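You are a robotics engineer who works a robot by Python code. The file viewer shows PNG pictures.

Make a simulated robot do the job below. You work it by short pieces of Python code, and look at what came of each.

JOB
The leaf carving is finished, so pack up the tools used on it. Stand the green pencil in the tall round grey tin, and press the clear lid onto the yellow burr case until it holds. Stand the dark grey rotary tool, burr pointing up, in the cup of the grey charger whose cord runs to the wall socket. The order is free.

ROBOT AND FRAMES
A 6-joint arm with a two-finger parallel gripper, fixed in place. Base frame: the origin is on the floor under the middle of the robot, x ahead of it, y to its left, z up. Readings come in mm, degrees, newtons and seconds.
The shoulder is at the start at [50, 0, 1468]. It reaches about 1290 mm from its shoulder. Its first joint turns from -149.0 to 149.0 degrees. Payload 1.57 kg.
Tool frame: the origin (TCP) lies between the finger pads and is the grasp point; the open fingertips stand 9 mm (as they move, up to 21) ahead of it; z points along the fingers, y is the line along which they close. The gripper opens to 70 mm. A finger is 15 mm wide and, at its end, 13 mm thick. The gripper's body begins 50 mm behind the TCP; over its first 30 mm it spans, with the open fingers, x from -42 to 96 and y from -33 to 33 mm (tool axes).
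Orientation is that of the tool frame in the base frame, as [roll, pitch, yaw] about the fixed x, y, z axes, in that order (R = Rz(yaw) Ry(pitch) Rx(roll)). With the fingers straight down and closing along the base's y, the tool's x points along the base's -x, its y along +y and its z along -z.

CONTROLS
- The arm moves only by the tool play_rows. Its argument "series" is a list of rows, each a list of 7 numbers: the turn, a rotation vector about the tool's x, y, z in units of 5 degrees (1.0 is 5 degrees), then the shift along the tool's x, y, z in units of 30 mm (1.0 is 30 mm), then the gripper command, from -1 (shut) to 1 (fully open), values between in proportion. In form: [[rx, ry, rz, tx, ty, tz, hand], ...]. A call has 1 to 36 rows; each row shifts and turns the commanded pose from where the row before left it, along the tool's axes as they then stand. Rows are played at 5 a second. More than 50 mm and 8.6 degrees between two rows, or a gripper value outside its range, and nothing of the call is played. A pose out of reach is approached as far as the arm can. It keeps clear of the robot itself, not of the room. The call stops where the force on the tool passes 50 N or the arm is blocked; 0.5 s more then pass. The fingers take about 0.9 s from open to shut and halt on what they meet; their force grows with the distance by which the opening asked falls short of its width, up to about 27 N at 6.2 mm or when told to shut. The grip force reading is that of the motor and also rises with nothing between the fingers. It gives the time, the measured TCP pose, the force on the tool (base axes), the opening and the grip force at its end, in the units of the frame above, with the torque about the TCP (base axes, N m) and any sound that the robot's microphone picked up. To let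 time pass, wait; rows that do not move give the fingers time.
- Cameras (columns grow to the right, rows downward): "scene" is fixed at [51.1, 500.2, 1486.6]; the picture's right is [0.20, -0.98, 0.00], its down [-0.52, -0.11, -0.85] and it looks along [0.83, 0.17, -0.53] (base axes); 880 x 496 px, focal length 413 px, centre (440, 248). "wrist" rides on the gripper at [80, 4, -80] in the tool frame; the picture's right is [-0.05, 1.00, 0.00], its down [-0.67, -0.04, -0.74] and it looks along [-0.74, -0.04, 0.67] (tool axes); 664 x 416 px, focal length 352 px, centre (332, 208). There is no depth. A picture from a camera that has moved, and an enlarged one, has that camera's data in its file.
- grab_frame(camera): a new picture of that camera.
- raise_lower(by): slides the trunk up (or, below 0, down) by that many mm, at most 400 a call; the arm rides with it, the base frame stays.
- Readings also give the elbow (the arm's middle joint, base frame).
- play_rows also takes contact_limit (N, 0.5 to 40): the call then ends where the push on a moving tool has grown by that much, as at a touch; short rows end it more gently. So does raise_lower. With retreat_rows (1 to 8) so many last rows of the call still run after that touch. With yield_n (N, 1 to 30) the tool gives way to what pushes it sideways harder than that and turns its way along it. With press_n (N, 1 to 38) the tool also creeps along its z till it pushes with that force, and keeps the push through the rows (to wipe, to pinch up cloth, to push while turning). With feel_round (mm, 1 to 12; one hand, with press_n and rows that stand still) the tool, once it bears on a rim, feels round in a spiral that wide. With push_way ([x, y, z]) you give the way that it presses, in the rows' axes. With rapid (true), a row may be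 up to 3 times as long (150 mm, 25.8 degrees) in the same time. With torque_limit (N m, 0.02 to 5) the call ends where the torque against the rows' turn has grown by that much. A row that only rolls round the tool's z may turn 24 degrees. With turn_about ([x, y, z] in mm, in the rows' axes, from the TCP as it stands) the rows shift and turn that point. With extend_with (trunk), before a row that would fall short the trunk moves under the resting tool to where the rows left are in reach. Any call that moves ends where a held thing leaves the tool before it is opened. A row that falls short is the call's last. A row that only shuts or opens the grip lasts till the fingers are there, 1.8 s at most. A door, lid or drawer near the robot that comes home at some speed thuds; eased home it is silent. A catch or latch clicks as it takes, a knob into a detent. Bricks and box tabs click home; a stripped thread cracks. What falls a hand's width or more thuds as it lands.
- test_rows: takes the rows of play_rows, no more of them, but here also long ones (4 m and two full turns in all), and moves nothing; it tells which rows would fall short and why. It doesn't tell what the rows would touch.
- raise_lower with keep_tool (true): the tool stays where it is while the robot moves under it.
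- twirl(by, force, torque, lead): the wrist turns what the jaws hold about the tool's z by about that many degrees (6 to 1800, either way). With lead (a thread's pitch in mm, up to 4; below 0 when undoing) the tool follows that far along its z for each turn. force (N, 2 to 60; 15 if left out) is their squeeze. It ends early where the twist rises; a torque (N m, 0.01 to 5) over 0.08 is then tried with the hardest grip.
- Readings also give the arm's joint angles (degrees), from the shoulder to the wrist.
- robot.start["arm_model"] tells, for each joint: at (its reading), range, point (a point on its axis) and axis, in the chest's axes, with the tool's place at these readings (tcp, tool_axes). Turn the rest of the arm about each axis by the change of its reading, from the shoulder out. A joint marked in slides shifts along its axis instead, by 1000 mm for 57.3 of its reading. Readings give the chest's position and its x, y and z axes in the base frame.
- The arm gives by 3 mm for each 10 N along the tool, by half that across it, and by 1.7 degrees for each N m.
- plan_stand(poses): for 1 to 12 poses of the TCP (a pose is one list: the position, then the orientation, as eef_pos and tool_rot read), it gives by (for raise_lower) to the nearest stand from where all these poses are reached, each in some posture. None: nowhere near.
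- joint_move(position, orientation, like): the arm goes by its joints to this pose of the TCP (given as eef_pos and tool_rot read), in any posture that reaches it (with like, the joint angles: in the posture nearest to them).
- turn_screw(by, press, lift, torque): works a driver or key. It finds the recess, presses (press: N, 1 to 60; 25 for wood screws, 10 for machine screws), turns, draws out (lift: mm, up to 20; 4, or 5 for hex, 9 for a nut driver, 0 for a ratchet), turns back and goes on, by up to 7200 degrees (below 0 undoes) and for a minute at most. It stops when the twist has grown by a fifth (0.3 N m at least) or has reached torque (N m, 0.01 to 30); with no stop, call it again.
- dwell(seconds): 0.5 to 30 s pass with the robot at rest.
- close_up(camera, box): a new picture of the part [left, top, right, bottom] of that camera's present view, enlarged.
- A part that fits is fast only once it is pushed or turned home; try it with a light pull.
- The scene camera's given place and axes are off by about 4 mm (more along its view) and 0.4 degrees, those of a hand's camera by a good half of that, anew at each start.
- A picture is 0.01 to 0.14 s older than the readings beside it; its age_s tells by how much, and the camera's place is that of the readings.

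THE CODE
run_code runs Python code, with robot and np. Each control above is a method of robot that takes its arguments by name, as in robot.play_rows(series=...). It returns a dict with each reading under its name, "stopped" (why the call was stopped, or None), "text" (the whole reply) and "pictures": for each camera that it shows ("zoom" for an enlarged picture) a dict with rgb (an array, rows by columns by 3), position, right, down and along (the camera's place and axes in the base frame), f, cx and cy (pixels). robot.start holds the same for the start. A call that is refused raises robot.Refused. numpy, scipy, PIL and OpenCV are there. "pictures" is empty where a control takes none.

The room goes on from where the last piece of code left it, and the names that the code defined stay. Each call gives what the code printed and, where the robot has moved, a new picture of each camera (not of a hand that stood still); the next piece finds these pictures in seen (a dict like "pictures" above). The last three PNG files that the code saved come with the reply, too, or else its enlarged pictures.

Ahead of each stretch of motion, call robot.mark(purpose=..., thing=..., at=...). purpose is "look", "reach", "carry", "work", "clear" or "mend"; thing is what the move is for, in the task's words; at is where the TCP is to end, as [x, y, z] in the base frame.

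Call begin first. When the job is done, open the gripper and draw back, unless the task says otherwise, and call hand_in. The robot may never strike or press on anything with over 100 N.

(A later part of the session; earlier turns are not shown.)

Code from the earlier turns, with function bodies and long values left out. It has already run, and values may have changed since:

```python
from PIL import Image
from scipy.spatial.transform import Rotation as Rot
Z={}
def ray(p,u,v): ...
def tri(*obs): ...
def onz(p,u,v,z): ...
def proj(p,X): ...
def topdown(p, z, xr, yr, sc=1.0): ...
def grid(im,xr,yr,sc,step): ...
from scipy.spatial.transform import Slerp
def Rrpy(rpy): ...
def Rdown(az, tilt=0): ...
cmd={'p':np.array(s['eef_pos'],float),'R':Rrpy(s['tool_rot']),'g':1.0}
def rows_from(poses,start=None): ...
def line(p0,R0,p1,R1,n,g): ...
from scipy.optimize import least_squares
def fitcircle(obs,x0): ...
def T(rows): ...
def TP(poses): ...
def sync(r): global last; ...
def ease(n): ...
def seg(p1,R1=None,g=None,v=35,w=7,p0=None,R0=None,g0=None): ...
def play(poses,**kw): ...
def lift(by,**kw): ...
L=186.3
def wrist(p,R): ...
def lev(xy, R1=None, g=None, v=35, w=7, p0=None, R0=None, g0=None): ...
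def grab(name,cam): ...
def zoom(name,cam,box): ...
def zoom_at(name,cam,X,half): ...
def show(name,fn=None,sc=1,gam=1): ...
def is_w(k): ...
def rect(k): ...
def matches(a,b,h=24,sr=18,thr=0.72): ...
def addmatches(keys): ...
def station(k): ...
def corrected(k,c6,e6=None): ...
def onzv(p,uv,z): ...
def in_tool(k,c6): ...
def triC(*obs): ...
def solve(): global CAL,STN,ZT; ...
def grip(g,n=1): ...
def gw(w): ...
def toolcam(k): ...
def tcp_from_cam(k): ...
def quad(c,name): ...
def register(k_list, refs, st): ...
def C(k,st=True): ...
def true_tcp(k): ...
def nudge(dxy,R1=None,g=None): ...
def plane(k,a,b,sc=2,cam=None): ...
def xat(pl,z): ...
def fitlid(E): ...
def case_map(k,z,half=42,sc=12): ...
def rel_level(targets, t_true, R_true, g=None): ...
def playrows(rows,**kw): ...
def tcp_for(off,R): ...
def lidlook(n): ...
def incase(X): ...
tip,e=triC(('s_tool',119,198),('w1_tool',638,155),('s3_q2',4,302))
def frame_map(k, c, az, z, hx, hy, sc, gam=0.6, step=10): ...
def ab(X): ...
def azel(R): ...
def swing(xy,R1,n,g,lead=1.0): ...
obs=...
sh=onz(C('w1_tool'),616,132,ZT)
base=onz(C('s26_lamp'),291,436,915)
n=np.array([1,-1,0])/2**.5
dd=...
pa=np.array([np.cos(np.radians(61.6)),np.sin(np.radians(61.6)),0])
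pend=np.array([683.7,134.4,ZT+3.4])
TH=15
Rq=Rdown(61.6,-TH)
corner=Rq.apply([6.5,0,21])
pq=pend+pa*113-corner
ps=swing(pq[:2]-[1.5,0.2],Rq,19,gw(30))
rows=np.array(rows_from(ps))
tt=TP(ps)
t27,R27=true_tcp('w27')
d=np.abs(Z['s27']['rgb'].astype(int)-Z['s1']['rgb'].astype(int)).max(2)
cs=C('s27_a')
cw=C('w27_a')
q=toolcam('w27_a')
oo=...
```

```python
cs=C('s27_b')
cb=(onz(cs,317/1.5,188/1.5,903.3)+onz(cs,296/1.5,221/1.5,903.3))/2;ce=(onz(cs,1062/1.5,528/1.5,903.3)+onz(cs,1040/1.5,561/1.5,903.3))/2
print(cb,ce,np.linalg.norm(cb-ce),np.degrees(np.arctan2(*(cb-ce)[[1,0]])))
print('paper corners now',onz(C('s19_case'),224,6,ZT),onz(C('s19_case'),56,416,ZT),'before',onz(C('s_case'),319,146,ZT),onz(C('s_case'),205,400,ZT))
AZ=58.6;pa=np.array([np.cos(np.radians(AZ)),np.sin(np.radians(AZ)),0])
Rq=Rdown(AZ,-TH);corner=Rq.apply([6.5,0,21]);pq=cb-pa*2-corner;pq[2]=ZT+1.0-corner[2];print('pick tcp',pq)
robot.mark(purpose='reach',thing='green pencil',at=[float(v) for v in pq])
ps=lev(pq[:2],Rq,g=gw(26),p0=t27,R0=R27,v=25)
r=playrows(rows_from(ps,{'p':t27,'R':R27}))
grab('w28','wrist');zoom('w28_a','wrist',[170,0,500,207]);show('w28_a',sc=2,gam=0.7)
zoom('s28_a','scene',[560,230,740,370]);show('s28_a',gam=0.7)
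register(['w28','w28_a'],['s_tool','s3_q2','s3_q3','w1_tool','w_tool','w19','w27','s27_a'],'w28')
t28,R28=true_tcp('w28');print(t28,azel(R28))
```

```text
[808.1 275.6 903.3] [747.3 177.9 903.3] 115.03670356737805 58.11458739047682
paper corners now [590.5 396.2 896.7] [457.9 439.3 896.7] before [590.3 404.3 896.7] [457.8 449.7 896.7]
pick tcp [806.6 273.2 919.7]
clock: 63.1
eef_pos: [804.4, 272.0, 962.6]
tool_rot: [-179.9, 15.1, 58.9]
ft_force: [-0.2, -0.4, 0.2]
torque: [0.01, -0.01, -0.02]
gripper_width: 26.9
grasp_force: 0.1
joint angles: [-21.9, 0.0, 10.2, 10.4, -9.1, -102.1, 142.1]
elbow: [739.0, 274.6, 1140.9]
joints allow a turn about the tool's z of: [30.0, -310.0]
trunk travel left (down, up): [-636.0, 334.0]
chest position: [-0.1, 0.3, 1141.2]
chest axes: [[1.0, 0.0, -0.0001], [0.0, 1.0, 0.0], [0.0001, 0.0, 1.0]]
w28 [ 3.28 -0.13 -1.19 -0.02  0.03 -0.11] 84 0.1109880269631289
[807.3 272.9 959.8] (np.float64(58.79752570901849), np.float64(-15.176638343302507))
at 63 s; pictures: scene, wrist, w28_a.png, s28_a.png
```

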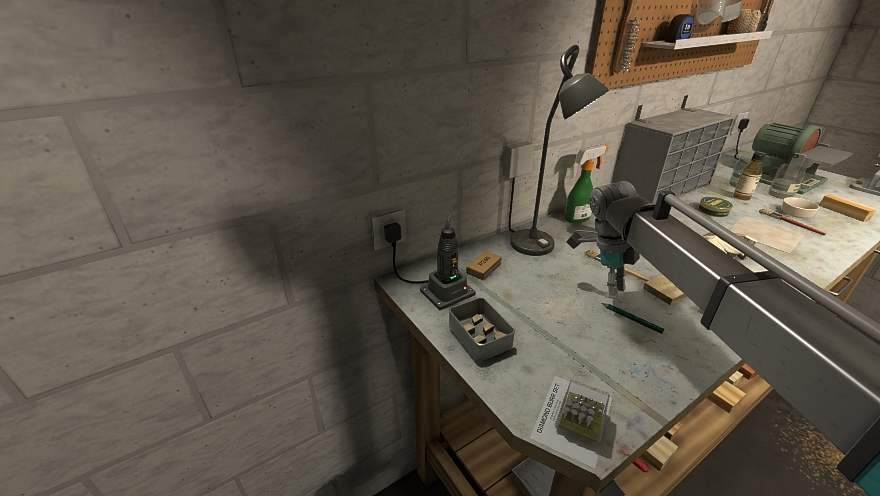

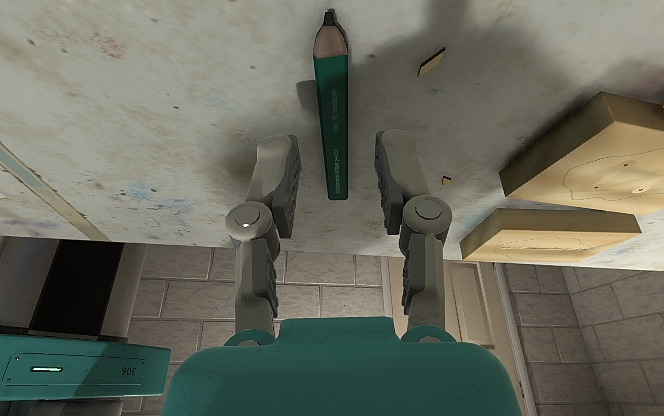

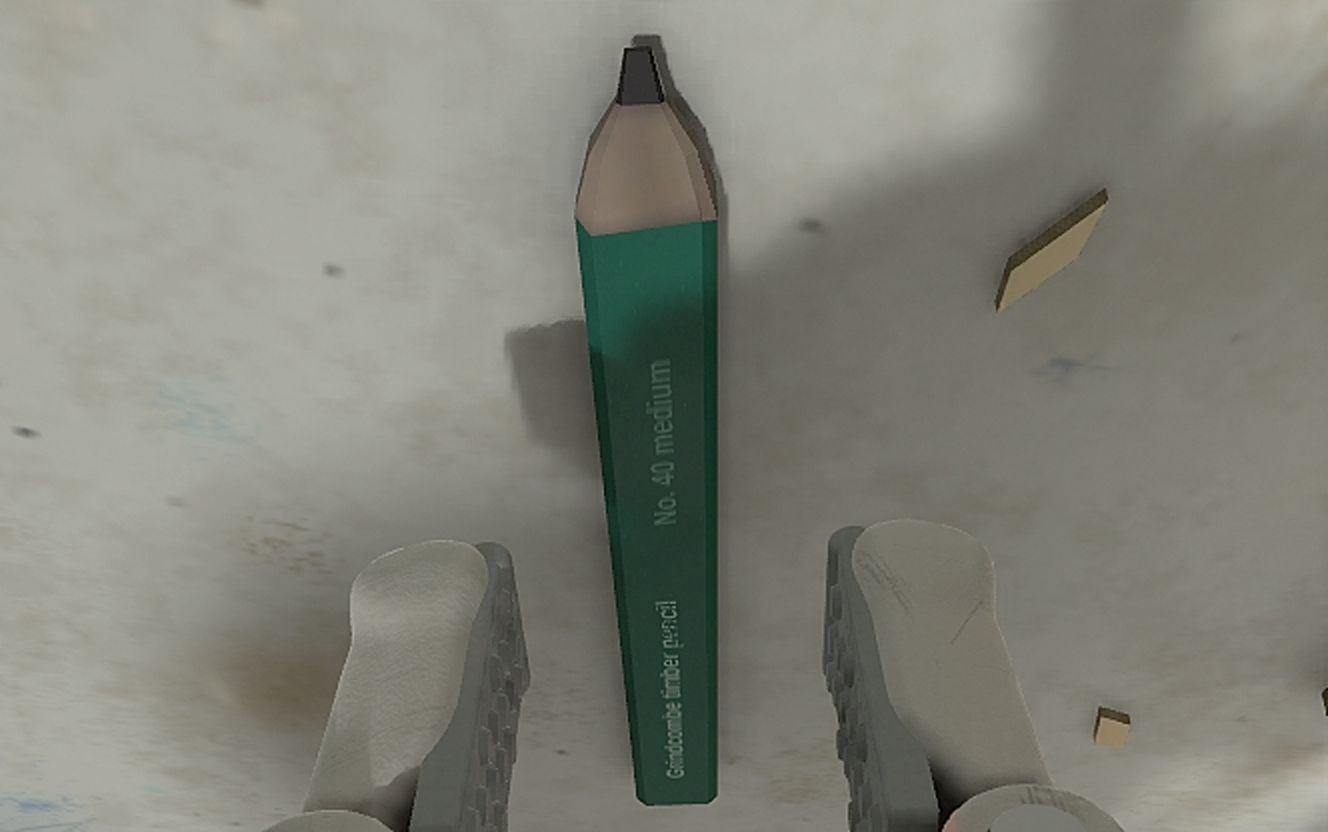

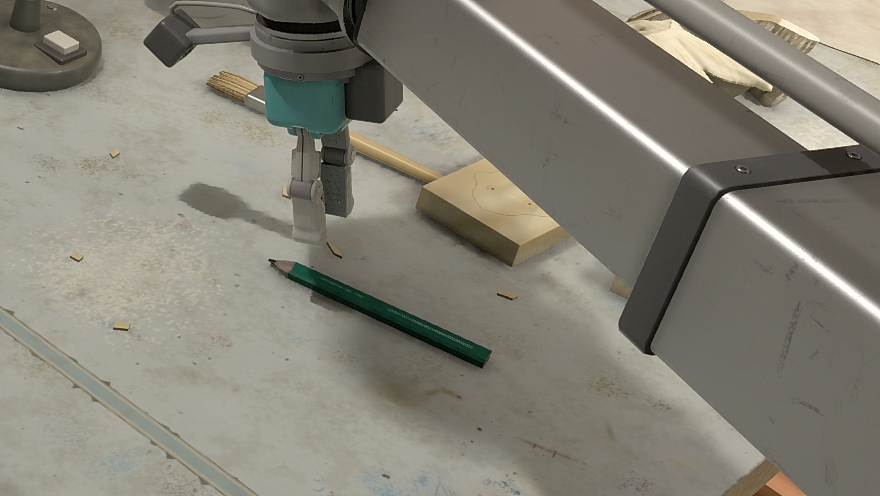

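```python
cw=C('w28_a');print(onz(cw,648/2,229/2,903.3),onz(cw,678/2,804/2,903.3))
r=lift(-40.3,contact_limit=4)
grab('w29','wrist');zoom('w29_a','wrist',[170,60,500,267]);show('w29_a',sc=2,gam=0.7)
register(['w29','w29_a'],['s_tool','s3_q2','w1_tool','w28','s28_a'],'w29')
t29,R29=true_tcp('w29');print(t29,azel(R29))
zoom('s29_a','scene',[575,275,675,345]);show('s29_a',gam=0.7)
```

```text
[807.6 275.8 903.3] [746.8 178.1 903.3]
clock: 66.4
eef_pos: [804.2, 271.7, 921.7]
tool_rot: [180.0, 15.1, 58.9]
ft_force: [-0.4, -0.4, 7.1]
torque: [0.0, -0.02, -0.01]
gripper_width: 26.9
grasp_force: 0.3
joint angles: [-21.9, 0.0, 10.2, 10.4, -9.2, -102.1, 142.1]
elbow: [736.1, 278.3, 1101.7]
trunk travel left (down, up): [-596.0, 374.0]
chest position: [-0.4, -0.2, 1101.1]
chest axes: [[1.0, 0.0, 0.0004], [0.0, 1.0, 0.0001], [-0.0004, -0.0001, 1.0]]
stopped: the force on the tool changed by as much as was asked; the commanded pose is now the measured one
w29 [ 1.46 -0.23 -1.39 -0.05 -0.    0.02] 48 0.16191458759300997
[807.4 272.9 919.8] (np.float64(58.86098538232639), np.float64(-15.155696057744105))
at 66 s; pictures: scene, wrist, w29_a.png, s29_a.png
```

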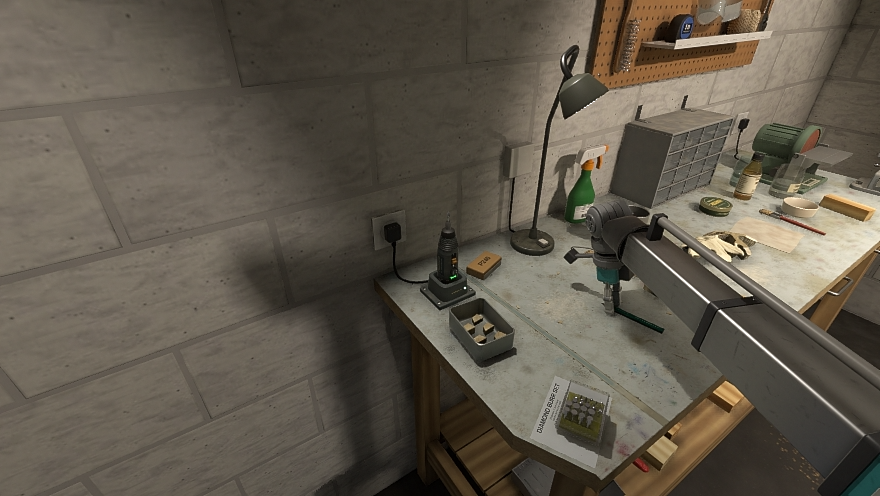

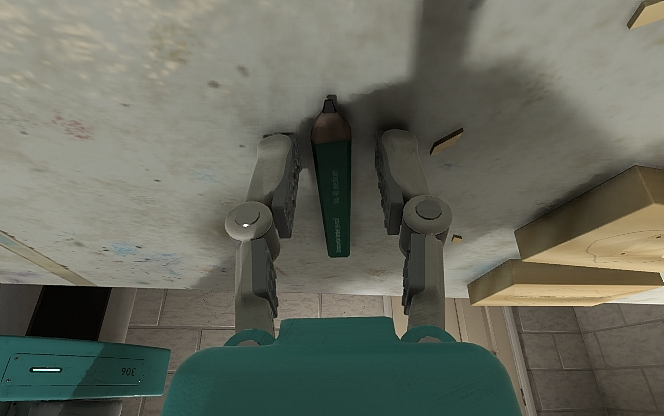

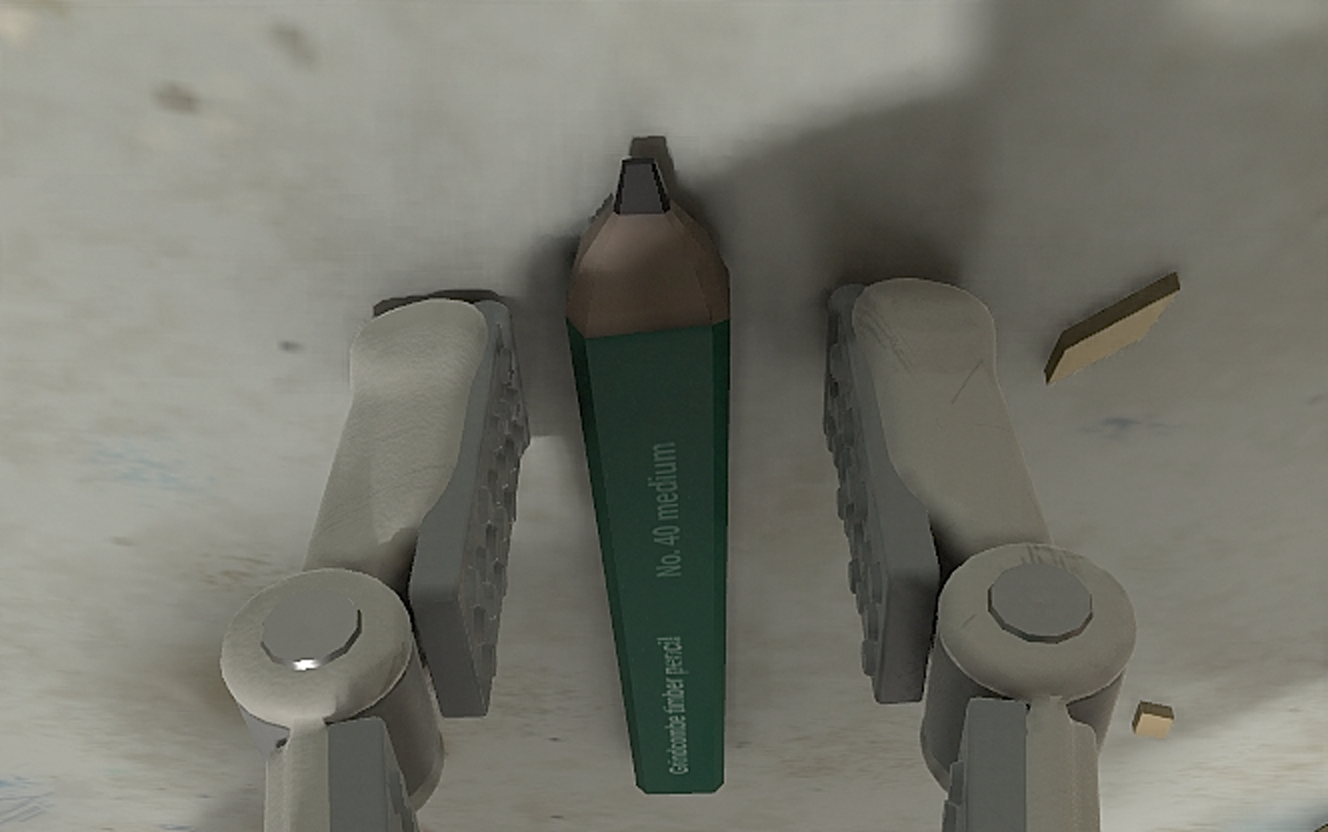

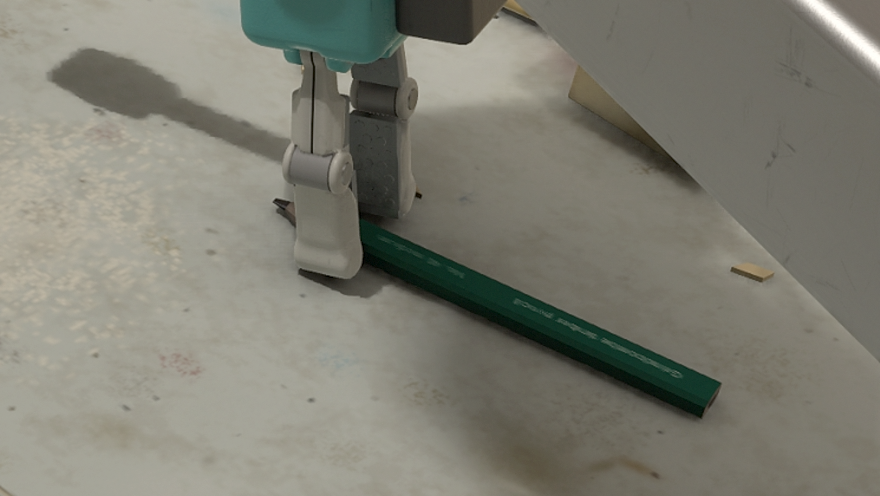

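```python
r=lift(1.2)
r=grip([gw(18),gw(12),gw(4),-1])
grab('w30','wrist');zoom('w30_a','wrist',[170,60,500,267]);show('w30_a',sc=2,gam=0.7)
zoom('s30_a','scene',[575,275,675,345]);show('s30_a',gam=0.7)
```

```text
clock: 66.8
eef_pos: [804.5, 271.8, 922.2]
tool_rot: [-179.9, 15.1, 58.9]
ft_force: [-0.3, 0.4, -0.8]
torque: [-0.02, -0.01, 0.01]
gripper_width: 26.9
grasp_force: 0.0
joint angles: [-21.9, 0.0, 10.2, 10.4, -9.2, -102.1, 142.1]
elbow: [736.1, 274.9, 1103.6]
trunk travel left (down, up): [-598.0, 372.0]
chest position: [1.3, -0.4, 1102.0]
chest axes: [[1.0, 0.0, -0.0003], [0.0, 1.0, -0.0001], [0.0003, 0.0001, 1.0]]
clock: 68.4
eef_pos: [804.5, 271.3, 923.2]
tool_rot: [-179.9, 15.1, 58.9]
ft_force: [0.5, 0.0, -0.1]
mean force: [-0.18, -0.02, 0.4]
torque: [0.01, -0.01, 0.01]
gripper_width: 13.5
grasp_force: 26.5
joint angles: [-21.9, 0.0, 10.2, 10.4, -9.2, -102.1, 142.1]
elbow: [737.4, 273.1, 1104.7]
joints allow a turn about the tool's z of: [30.0, -310.0]
trunk travel left (down, up): [-598.0, 372.0]
chest position: [1.0, 0.3, 1103.0]
chest axes: [[1.0, 0.0, -0.0001], [0.0, 1.0, 0.0], [0.0001, 0.0, 1.0]]
at 68 s; pictures: scene, wrist, w30_a.png, s30_a.png
```

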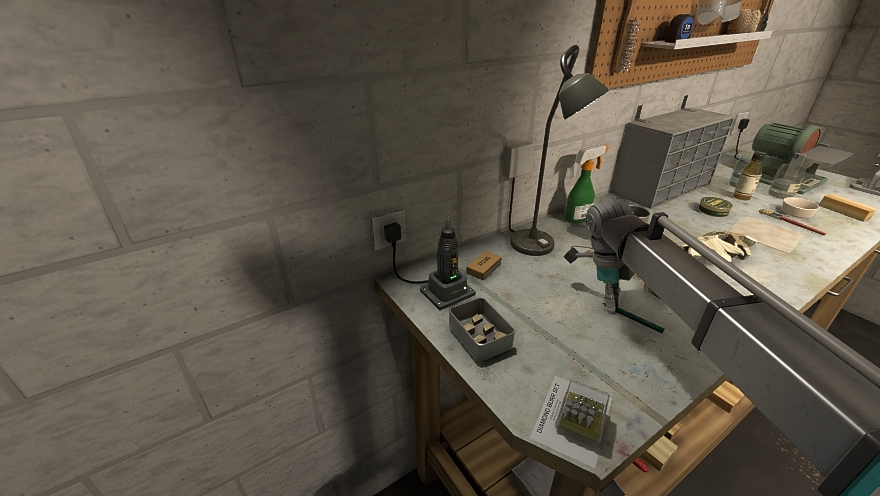

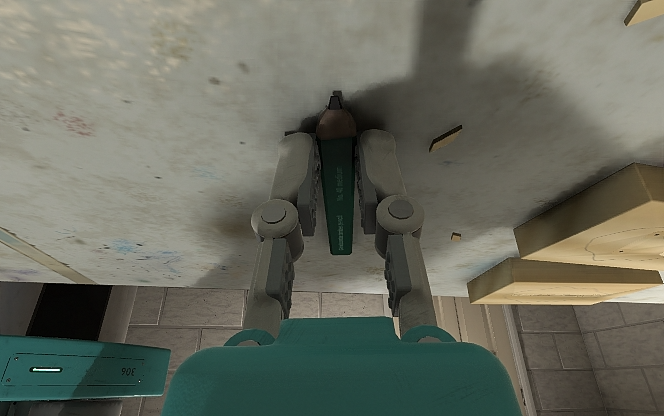

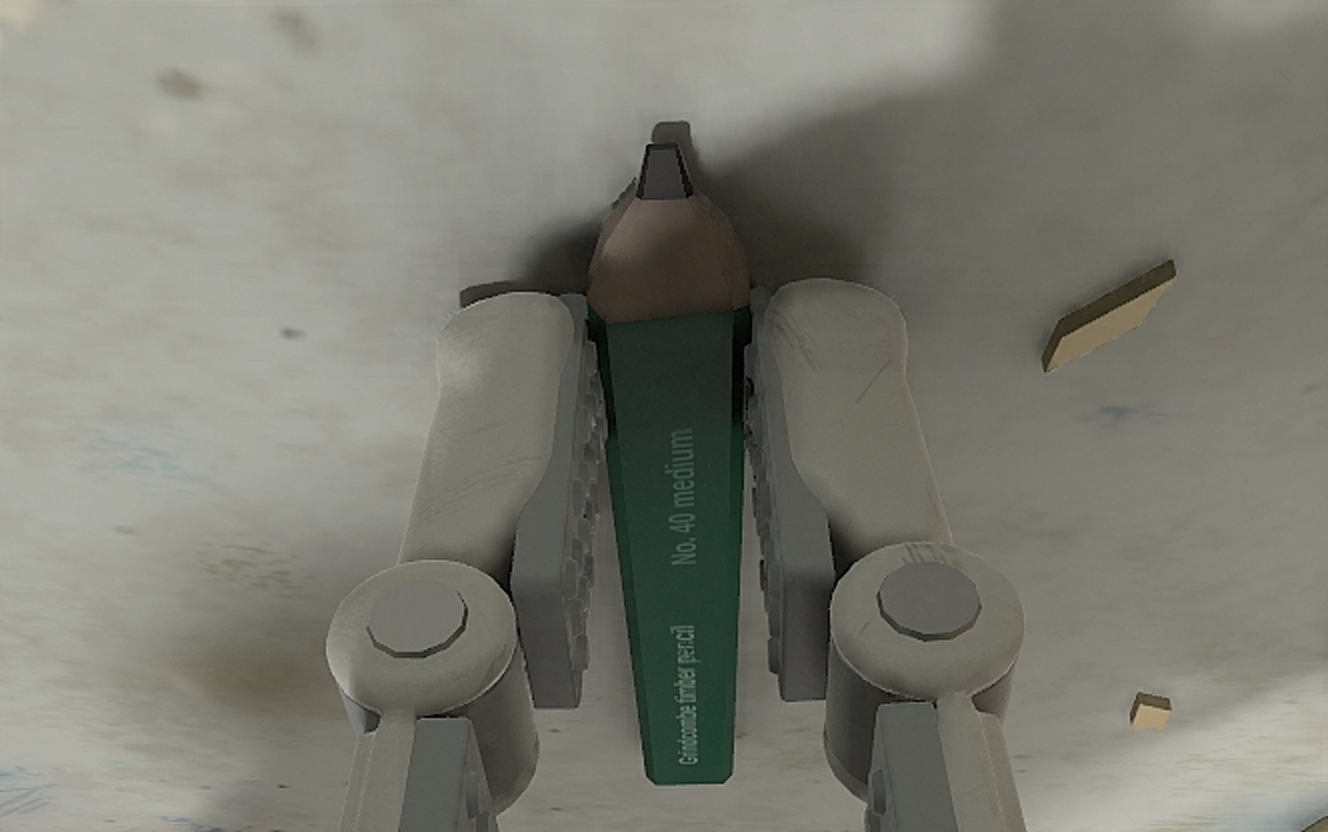

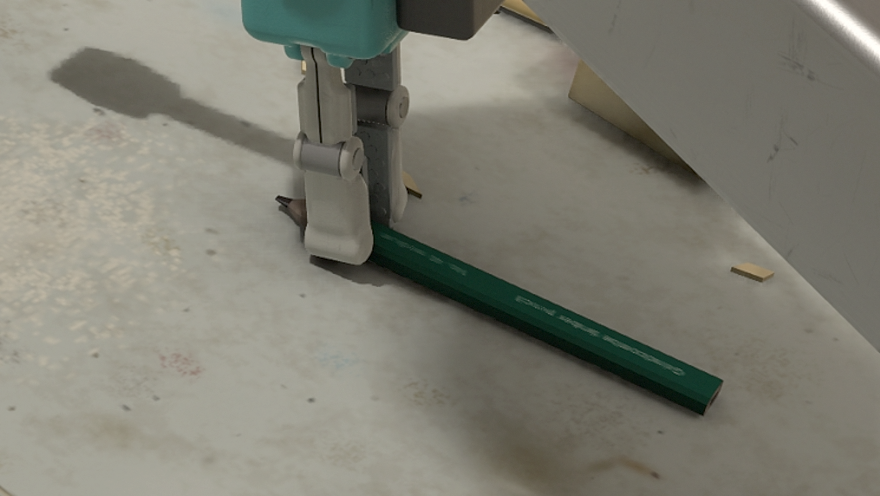

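```python
t30=t29+[0,0,1.5];R30=R29
pa=np.array([np.cos(np.radians(58.86)),np.sin(np.radians(58.86)),0])
pax=R30.inv().apply(pa);pend_t=R30.inv().apply(np.array([747,178,900])-t30);pend_t[1]=0;print(pend_t,pax*100)
tin=np.array([1083.0,193.0])
Rt=Rdown(35,90-15.15);print(Rt.apply(pax)*100)
u35=np.array([np.cos(np.radians(35)),np.sin(np.radians(35))])
pt=np.r_[tin+u35*6,899.5]-Rt.apply(pend_t);print('tcp at tin',pt)
robot.mark(purpose='carry',thing='green pencil',at=[float(v) for v in pt])
r=lift(95)
ps=swing(pt[:2]-[1.5,0],Rt,22,-1,lead=1.3)
for p,R,g in ps[1::2]:
    e=p+R.apply(pend_t);c=p+R.apply([95,4,-90]);w=wrist(p,R)
    print(p,'end',e,'d_tin %.0f'%np.linalg.norm(e[:2]-tin),'cam-lamp %.0f'%np.linalg.norm(c-[972,381,1295]),'wrist-lamp %.0f'%np.linalg.norm(w-[972,381,1295]))
rows=np.array(rows_from(ps));print(np.linalg.norm(rows[:,:3],axis=1).max()*5,np.linalg.norm(rows[:,3:6],axis=1).max()*30)
print(TP(ps))
zoom('w31_a','wrist',[170,60,500,267]);show('w31_a',sc=2,gam=0.7)
```

```text
[-102.9    0.    49.9] [ 96.5   0.  -26.1]
[ -0.  -0. 100.]
tcp at tin [1070.5  184.2 1011.9]
clock: 70.0
eef_pos: [805.3, 272.3, 1017.1]
tool_rot: [-179.9, 15.1, 58.9]
ft_force: [0.3, 0.2, -0.3]
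torque: [-0.01, 0.01, 0.02]
gripper_width: 13.5
grasp_force: 27.1
joint angles: [-21.9, 0.0, 10.2, 10.4, -9.2, -102.1, 142.1]
elbow: [738.8, 274.4, 1195.8]
trunk travel left (down, up): [-693.0, 277.0]
chest position: [-0.4, -0.5, 1197.3]
chest axes: [[1.0, 0.0, -0.0003], [0.0, 1.0, -0.0001], [0.0003, 0.0001, 1.0]]
[ 810.2  275.6 1015.5] end [752.  180.5 990. ] d_tin 331 cam-lamp 236 wrist-lamp 185
[ 825.4  281.4 1012.3] end [767.3 189.8 975.9] d_tin 316 cam-lamp 224 wrist-lamp 186
[ 850.3  286.1 1010.9] end [794.  201.1 959. ] d_tin 289 cam-lamp 205 wrist-lamp 188
[ 883.3  287.1 1015.1] end [831.6 212.5 945.3] d_tin 252 cam-lamp 181 wrist-lamp 195
[ 921.3  282.4 1027. ] end [877.9 221.9 940.2] d_tin 207 cam-lamp 159 wrist-lamp 207
[ 960.6  271.  1046.9] end [928.6 226.8 946.3] d_tin 158 cam-lamp 149 wrist-lamp 226
[ 997.   253.  1072.5] end [978.5 225.9 962.9] d_tin 110 cam-lamp 157 wrist-lamp 250
[1027.5  230.7 1100. ] end [1022.5  219.3  986.2] d_tin 66 cam-lamp 182 wrist-lamp 275
[1050.2  208.2 1124.5] end [1056.7  209.4 1010.3] d_tin 31 cam-lamp 211 wrist-lamp 297
[1064.1  191.  1141.8] end [1078.7  200.3 1028.7] d_tin 8 cam-lamp 234 wrist-lamp 313
[1069.   184.2 1148.3] end [1086.4  196.4 1035.9] d_tin 5 cam-lamp 243 wrist-lamp 320
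6.284251084475107 24.167584565177155
every row is in reach
at 70 s; pictures: scene, wrist, w31_a.png
```

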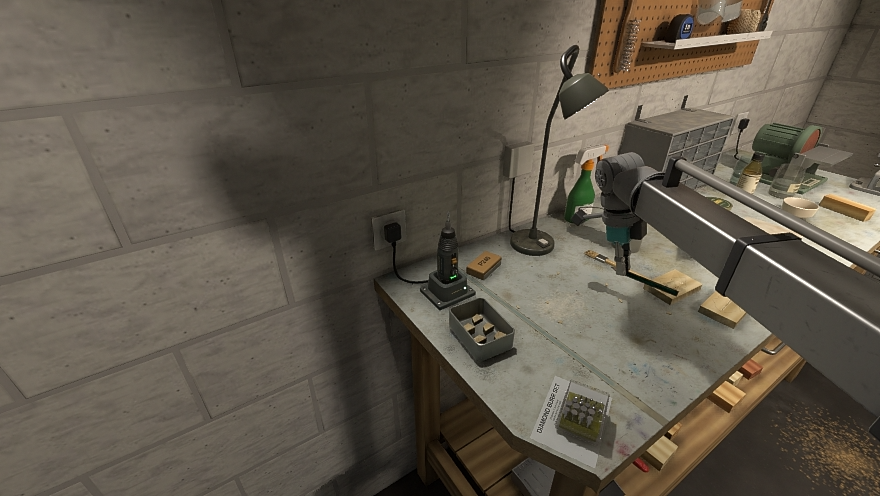

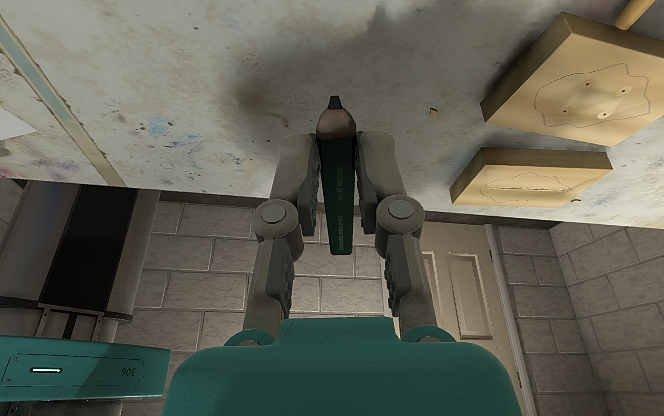

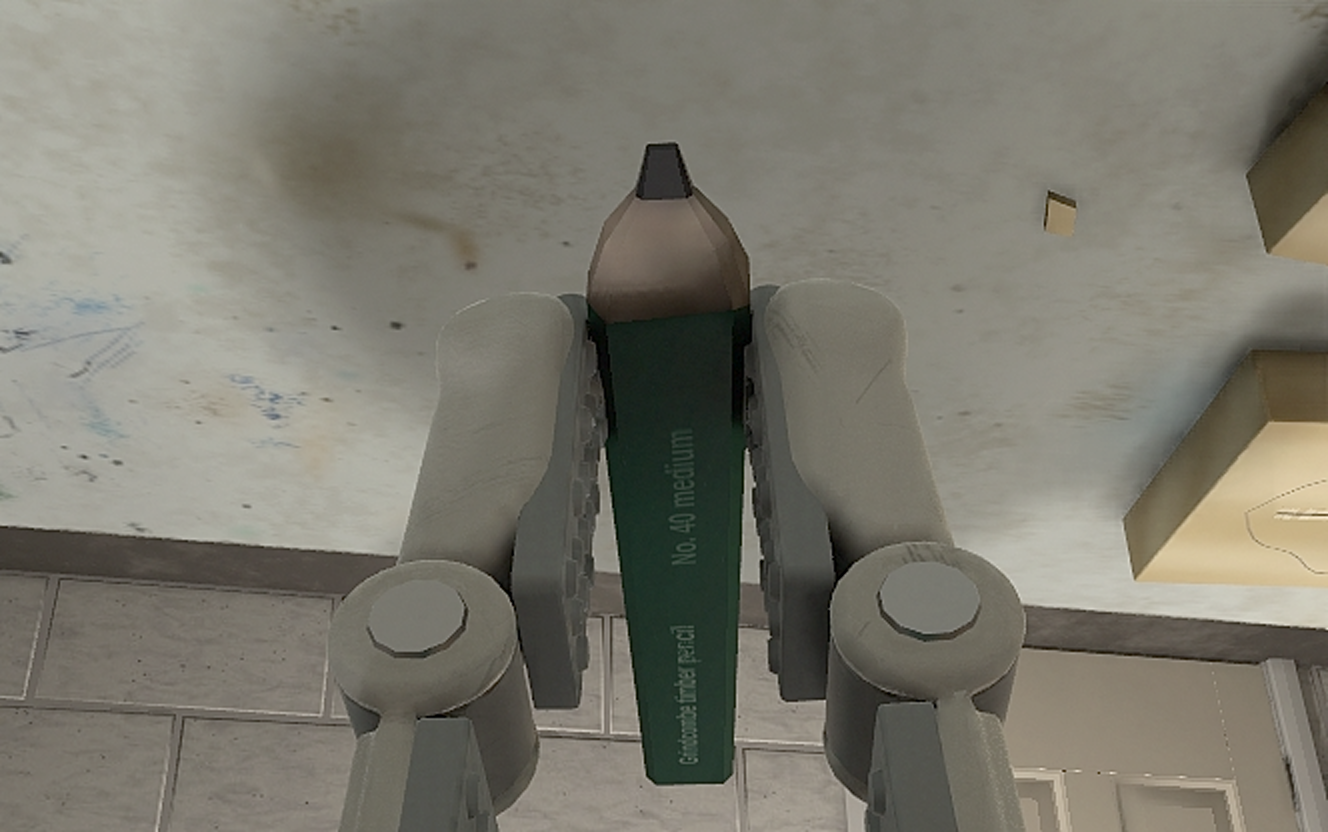

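```python
def ss(t): t=np.clip(t,0,1);return t*t*(3-2*t)
p0,R0=cmd['p'],cmd['R'];w0=wrist(p0,R0);w1=wrist([pt[0]-1.5,pt[1],0],Rt);w1[2]=w0[2]
sl=Slerp([0,1],Rot.concatenate([R0,Rt]));ps=[]
for t in np.linspace(0,1,25)[1:]:
    R=sl(ss(t/0.8));w=w0+(w1-w0)*[ss((t-0.45)/0.55),ss(t/0.9),0]
    ps.append((w+R.apply([0,0,L]),R,-1))
clear=[]
for p,R,g in ps:
    e=p+R.apply(pend_t);c=p+R.apply([95,4,-90])
    dt=np.linalg.norm(e[:2]-tin);clear.append((np.hypot(max(dt-37,0),max(e[2]-1003,0)),np.linalg.norm(c-[972,381,1295]),e[2]))
clear=np.array(clear).min(0);print('min: rim, lamp, end z',clear)
rows=np.array(rows_from(ps));print(np.linalg.norm(rows[:,:3],axis=1).max()*5,np.linalg.norm(rows[:,3:6],axis=1).max()*30)
tt=TP(ps);print(tt)
if tt.startswith('every') and clear[0]>25 and clear[1]>150 and clear[2]>936:
    r=play(ps)
    grab('w32','wrist');zoom('w32_a','wrist',[170,110,500,317]);show('w32_a',sc=2,gam=0.7)
    zoom('s32_a','scene',[560,90,780,270]);show('s32_a',gam=0.7)
```

```text
min: rim, lamp, end z [ 30.  152.9 940.4]
7.213283291459018 24.516203832381333
every row is in reach
clock: 75.7
eef_pos: [1068.3, 183.3, 1149.3]
tool_rot: [-180.0, -75.1, 35.1]
ft_force: [0.4, -0.1, -0.7]
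torque: [0.03, 0.01, 0.0]
gripper_width: 13.5
grasp_force: 26.8
joint angles: [-5.2, 0.0, 11.2, 11.4, 61.8, -33.0, 114.2]
elbow: [822.6, 75.2, 1198.1]
joints allow a turn about the tool's z of: [50.0, -280.0]
trunk travel left (down, up): [-693.0, 277.0]
chest position: [0.2, 1.3, 1195.9]
chest axes: [[1.0, 0.0, -0.0001], [0.0, 1.0, 0.0], [0.0001, 0.0, 1.0]]
at 76 s; pictures: scene, wrist, w32_a.png, s32_a.png
```

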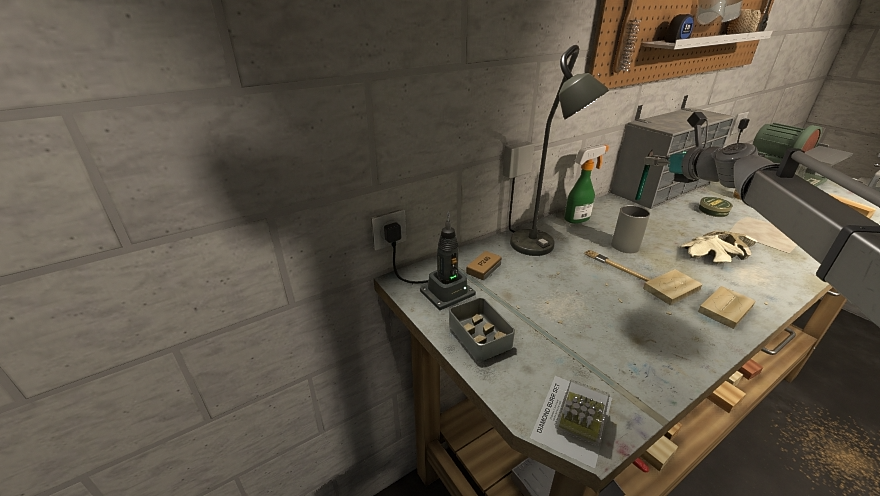

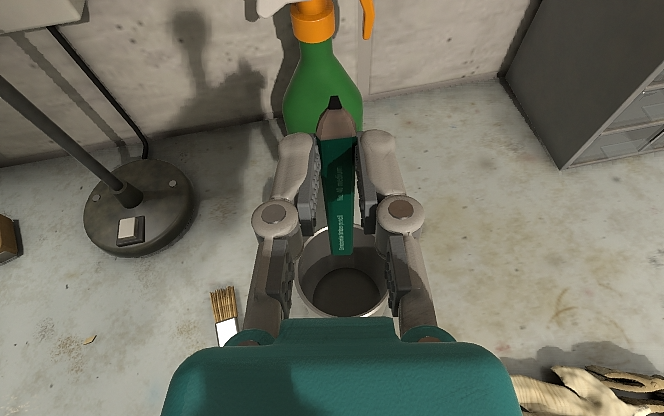

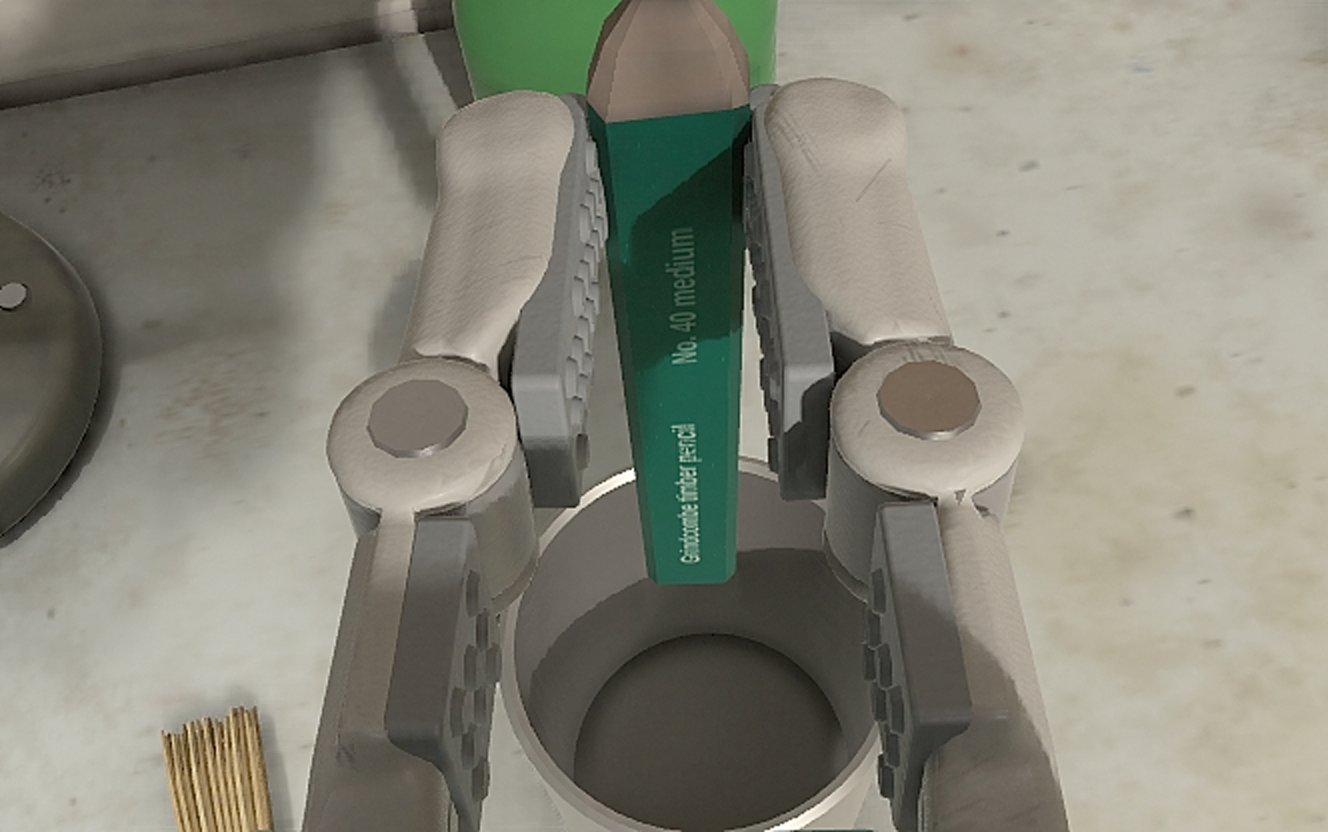

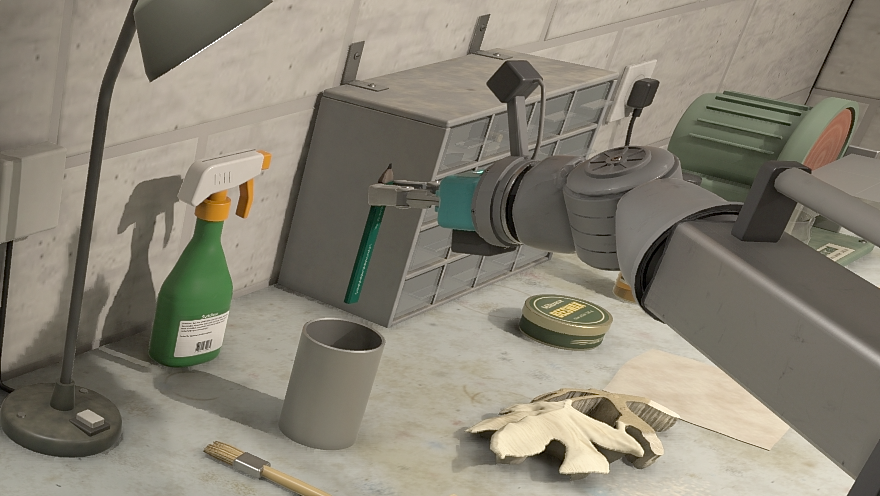

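```python
cw=C('w32_a');t32,R32=true_tcp('w32')
rim=[(cw,u/2,v/2) for u,v in [(630,468),(560,513),(501,640),(520,735),(570,797),(810,822),(865,768),(765,465)]]
with np.printoptions(precision=1): print(fitcircle(rim+obs[:10],[1083,193,1003,36]))
fl=[(cw,u/2,v/2) for u,v in [(710,633),(620,668),(574,755),(800,670),(843,750)]]
for z in (899,903,907):
    Pn=np.array([onz(*o_,z) for o_ in fl]);rr=least_squares(lambda x:np.linalg.norm(Pn[:,:2]-x[:2],axis=1)-x[2],[1083,193,33]);print(z,rr.x)
e=t32+R32.apply(pend_t);print('pencil end',e)
if np.linalg.norm(e[:2]-tin)<12:
    r=lift(-(e[2]-912))
    r=lift(-15,contact_limit=2)
    grab('w33','wrist');zoom('w33_a','wrist',[170,60,500,267]);show('w33_a',sc=2,gam=0.7)
    zoom('s33_a','scene',[580,170,730,270]);show('s33_a',gam=0.7)
    t33,R33=true_tcp('w33');print(t33+R33.apply(pend_t))
```

```text
(array([1083.1,  194.2, 1003.1,   35.7]), array([ 0.2,  0.1,  0.1, -0.1, -0.6, -0.4, -1.1, -0.3, -0.2,  0.7,  0.5,
        0.4,  0.4,  0.9,  0.2, -0.7,  0.6, -0.4]))
899 [1083.7  195.8   32.6]
903 [1083.   195.3   32.2]
907 [1082.3  194.7   31.9]
pencil end [1085.2  195.8 1035.7]
clock: 77.6
eef_pos: [1067.9, 183.4, 1024.6]
tool_rot: [179.9, -74.9, 35.1]
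ft_force: [-0.1, -0.3, -0.3]
torque: [0.0, 0.02, -0.04]
gripper_width: 13.5
grasp_force: 26.6
joint angles: [-5.2, 0.0, 11.2, 11.4, 61.5, -33.1, 114.4]
elbow: [819.6, 69.2, 1075.2]
trunk travel left (down, up): [-569.0, 401.0]
chest position: [0.9, -0.8, 1073.9]
chest axes: [[1.0, 0.0, -0.0002], [0.0, 1.0, 0.0], [0.0002, 0.0, 1.0]]
clock: 79.2
eef_pos: [1067.9, 183.4, 1013.3]
tool_rot: [-179.7, -75.1, 34.9]
ft_force: [0.5, 0.8, 0.9]
torque: [0.02, -0.02, 0.0]
gripper_width: 13.5
grasp_force: 26.5
joint angles: [-5.2, 0.0, 11.2, 11.4, 61.7, -33.1, 114.4]
elbow: [820.5, 71.0, 1060.7]
trunk travel left (down, up): [-557.0, 413.0]
chest position: [-0.3, -0.1, 1062.3]
chest axes: [[1.0, 0.0, 0.0], [0.0, 1.0, 0.0], [0.0, 0.0, 1.0]]
stopped: the force on the tool changed by as much as was asked; the commanded pose is now the measured one
[1085.5  195.5  901.1]
at 79 s; pictures: scene, wrist, w33_a.png, s33_a.png
```

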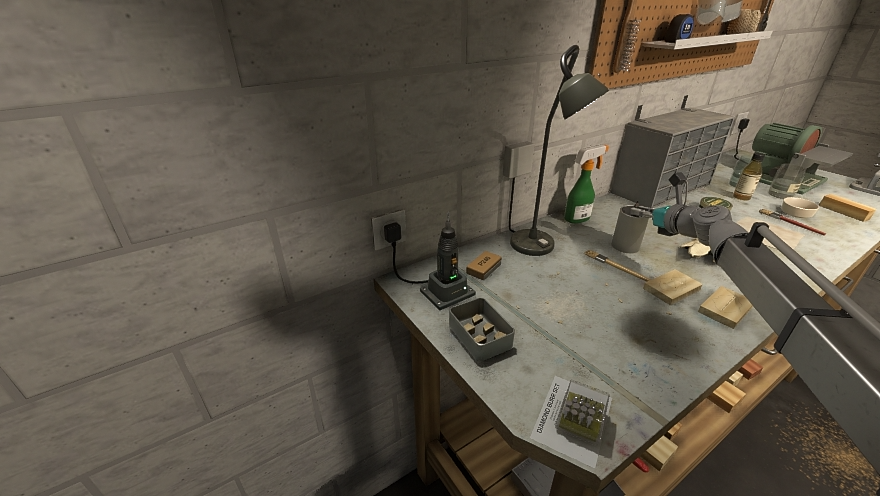

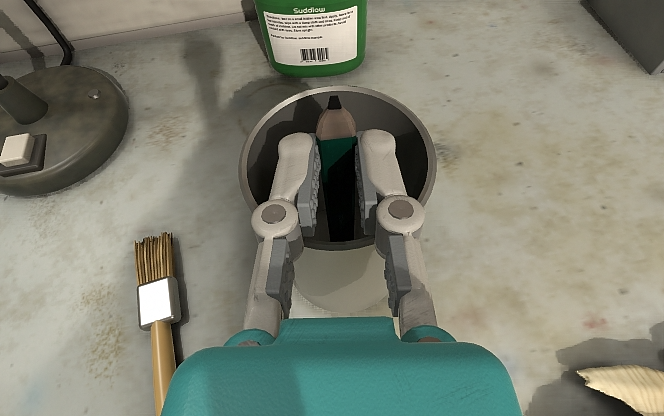

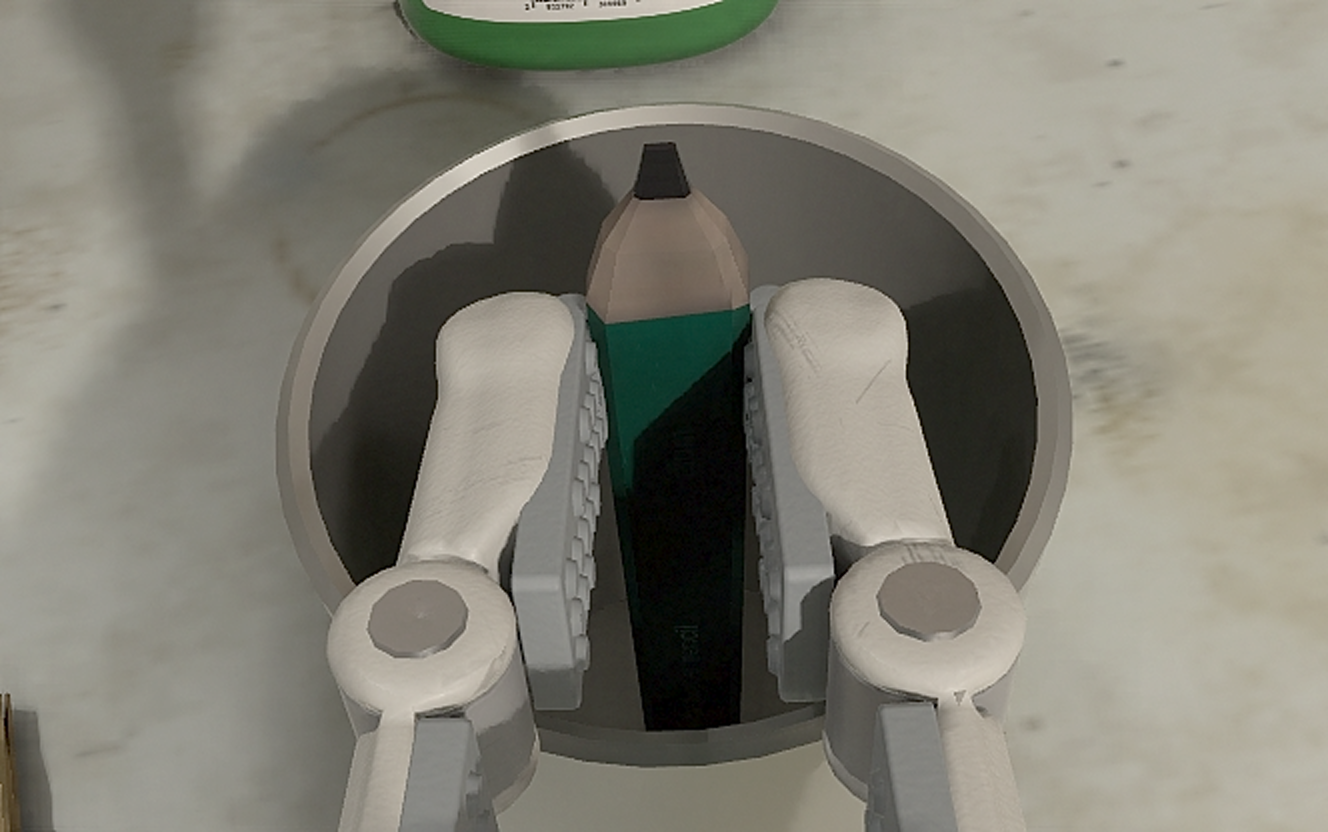

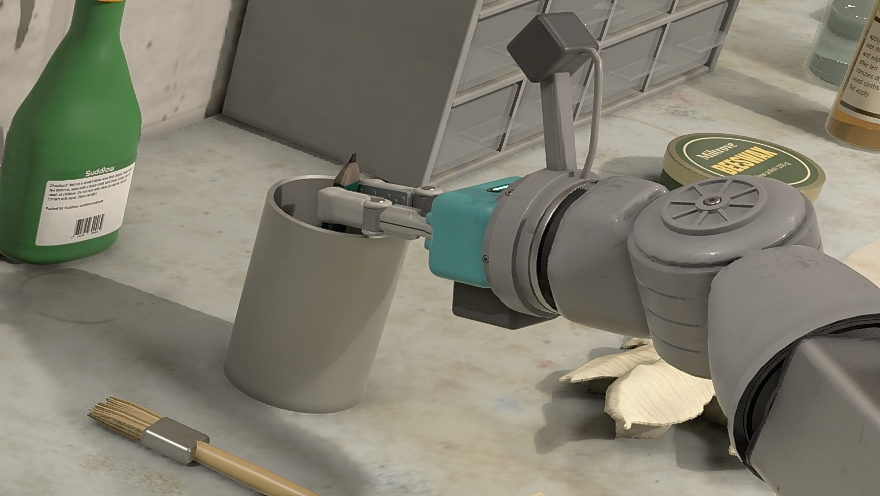

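```python
robot.mark(purpose='clear',thing='green pencil',at=[985,125,1083])
r=grip([gw(17),gw(22),gw(22)])
r=lift(70)
zoom('s34_a','scene',[580,160,730,260]);show('s34_a',gam=0.7)
```

```text
clock: 80.4
eef_pos: [1068.2, 183.4, 1013.3]
tool_rot: [-179.7, -75.2, 34.9]
ft_force: [0.1, -0.5, 0.1]
mean force: [0.13, 0.08, 0.14]
torque: [-0.03, -0.01, -0.01]
gripper_width: 21.7
grasp_force: 0.1
joint angles: [-5.2, 0.0, 11.2, 11.4, 61.8, -33.1, 114.2]
elbow: [820.5, 71.0, 1060.7]
joints allow a turn about the tool's z of: [50.0, -280.0]
trunk travel left (down, up): [-557.0, 413.0]
chest position: [-0.1, -0.1, 1062.3]
chest axes: [[1.0, 0.0, -0.0002], [0.0, 1.0, 0.0], [0.0002, 0.0, 1.0]]
clock: 81.8
eef_pos: [1067.6, 183.7, 1084.7]
tool_rot: [-179.7, -75.0, 34.9]
ft_force: [-0.4, 0.0, -0.1]
torque: [0.0, -0.02, -0.02]
gripper_width: 21.7
grasp_force: 0.0
joint angles: [-5.2, 0.0, 11.2, 11.4, 61.6, -33.1, 114.4]
elbow: [819.9, 71.8, 1132.0]
trunk travel left (down, up): [-627.0, 343.0]
chest position: [-0.1, 0.8, 1132.5]
chest axes: [[1.0, 0.0, -0.0002], [0.0, 1.0, 0.0], [0.0002, 0.0, 1.0]]
at 82 s; pictures: scene, wrist, s34_a.png
```

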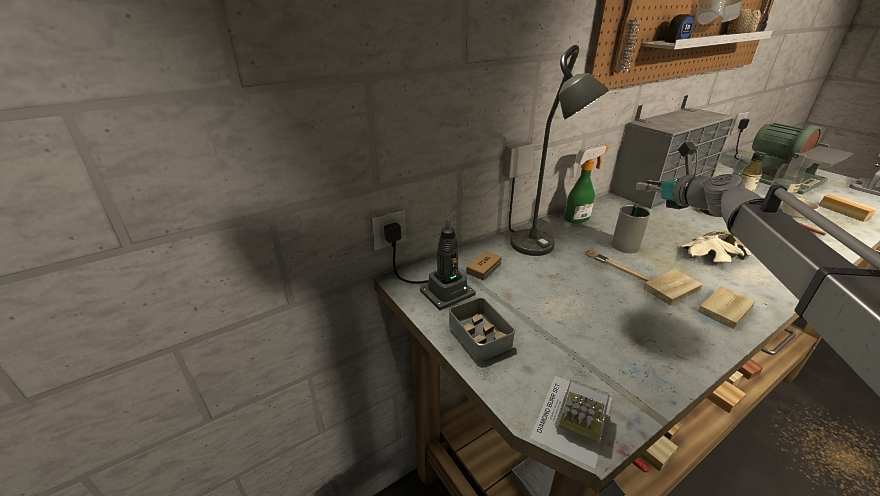

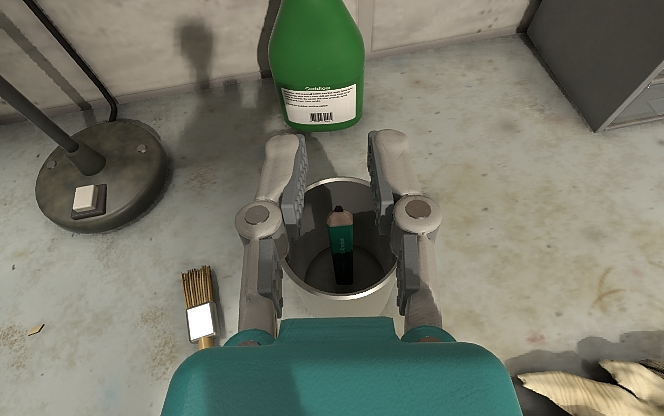

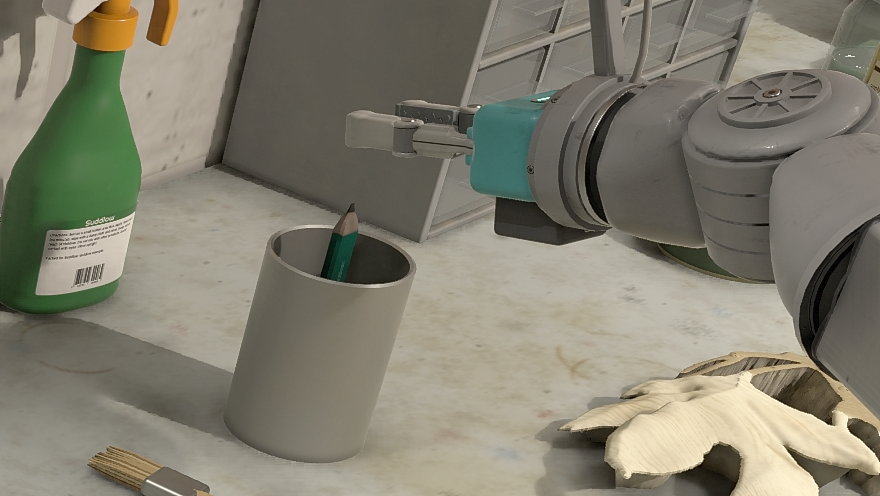

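```python
r=play(lev([985,125],g=1,v=25))
grab('s35','scene')
zoom('s35_a','scene',[380,200,540,370]);zoom('s35_b','scene',[520,370,640,470]);zoom('s35_c','scene',[570,170,780,335]);
print('tin',fitcircle(obs[:10],[1083,193,1003,36])[0])
```

```text
clock: 83.7
eef_pos: [986.2, 125.4, 1083.0]
tool_rot: [-179.5, -74.8, 34.7]
ft_force: [0.5, -0.8, 0.4]
torque: [0.02, 0.0, 0.0]
gripper_width: 70.0
grasp_force: 0.0
joint angles: [-1.6, 0.0, 8.8, 8.9, 63.8, -36.4, 111.7]
elbow: [741.5, 21.1, 1134.7]
joints allow a turn about the tool's z of: [60.0, -280.0]
trunk travel left (down, up): [-627.0, 343.0]
chest position: [-0.1, 0.8, 1132.5]
chest axes: [[1.0, 0.0, -0.0002], [0.0, 1.0, 0.0], [0.0002, 0.0, 1.0]]
tin [1078.7  195.3 1005.2   35.8]
at 84 s; pictures: scene, wrist, 282_zoom.png, 283_zoom.png, 284_zoom.png
```

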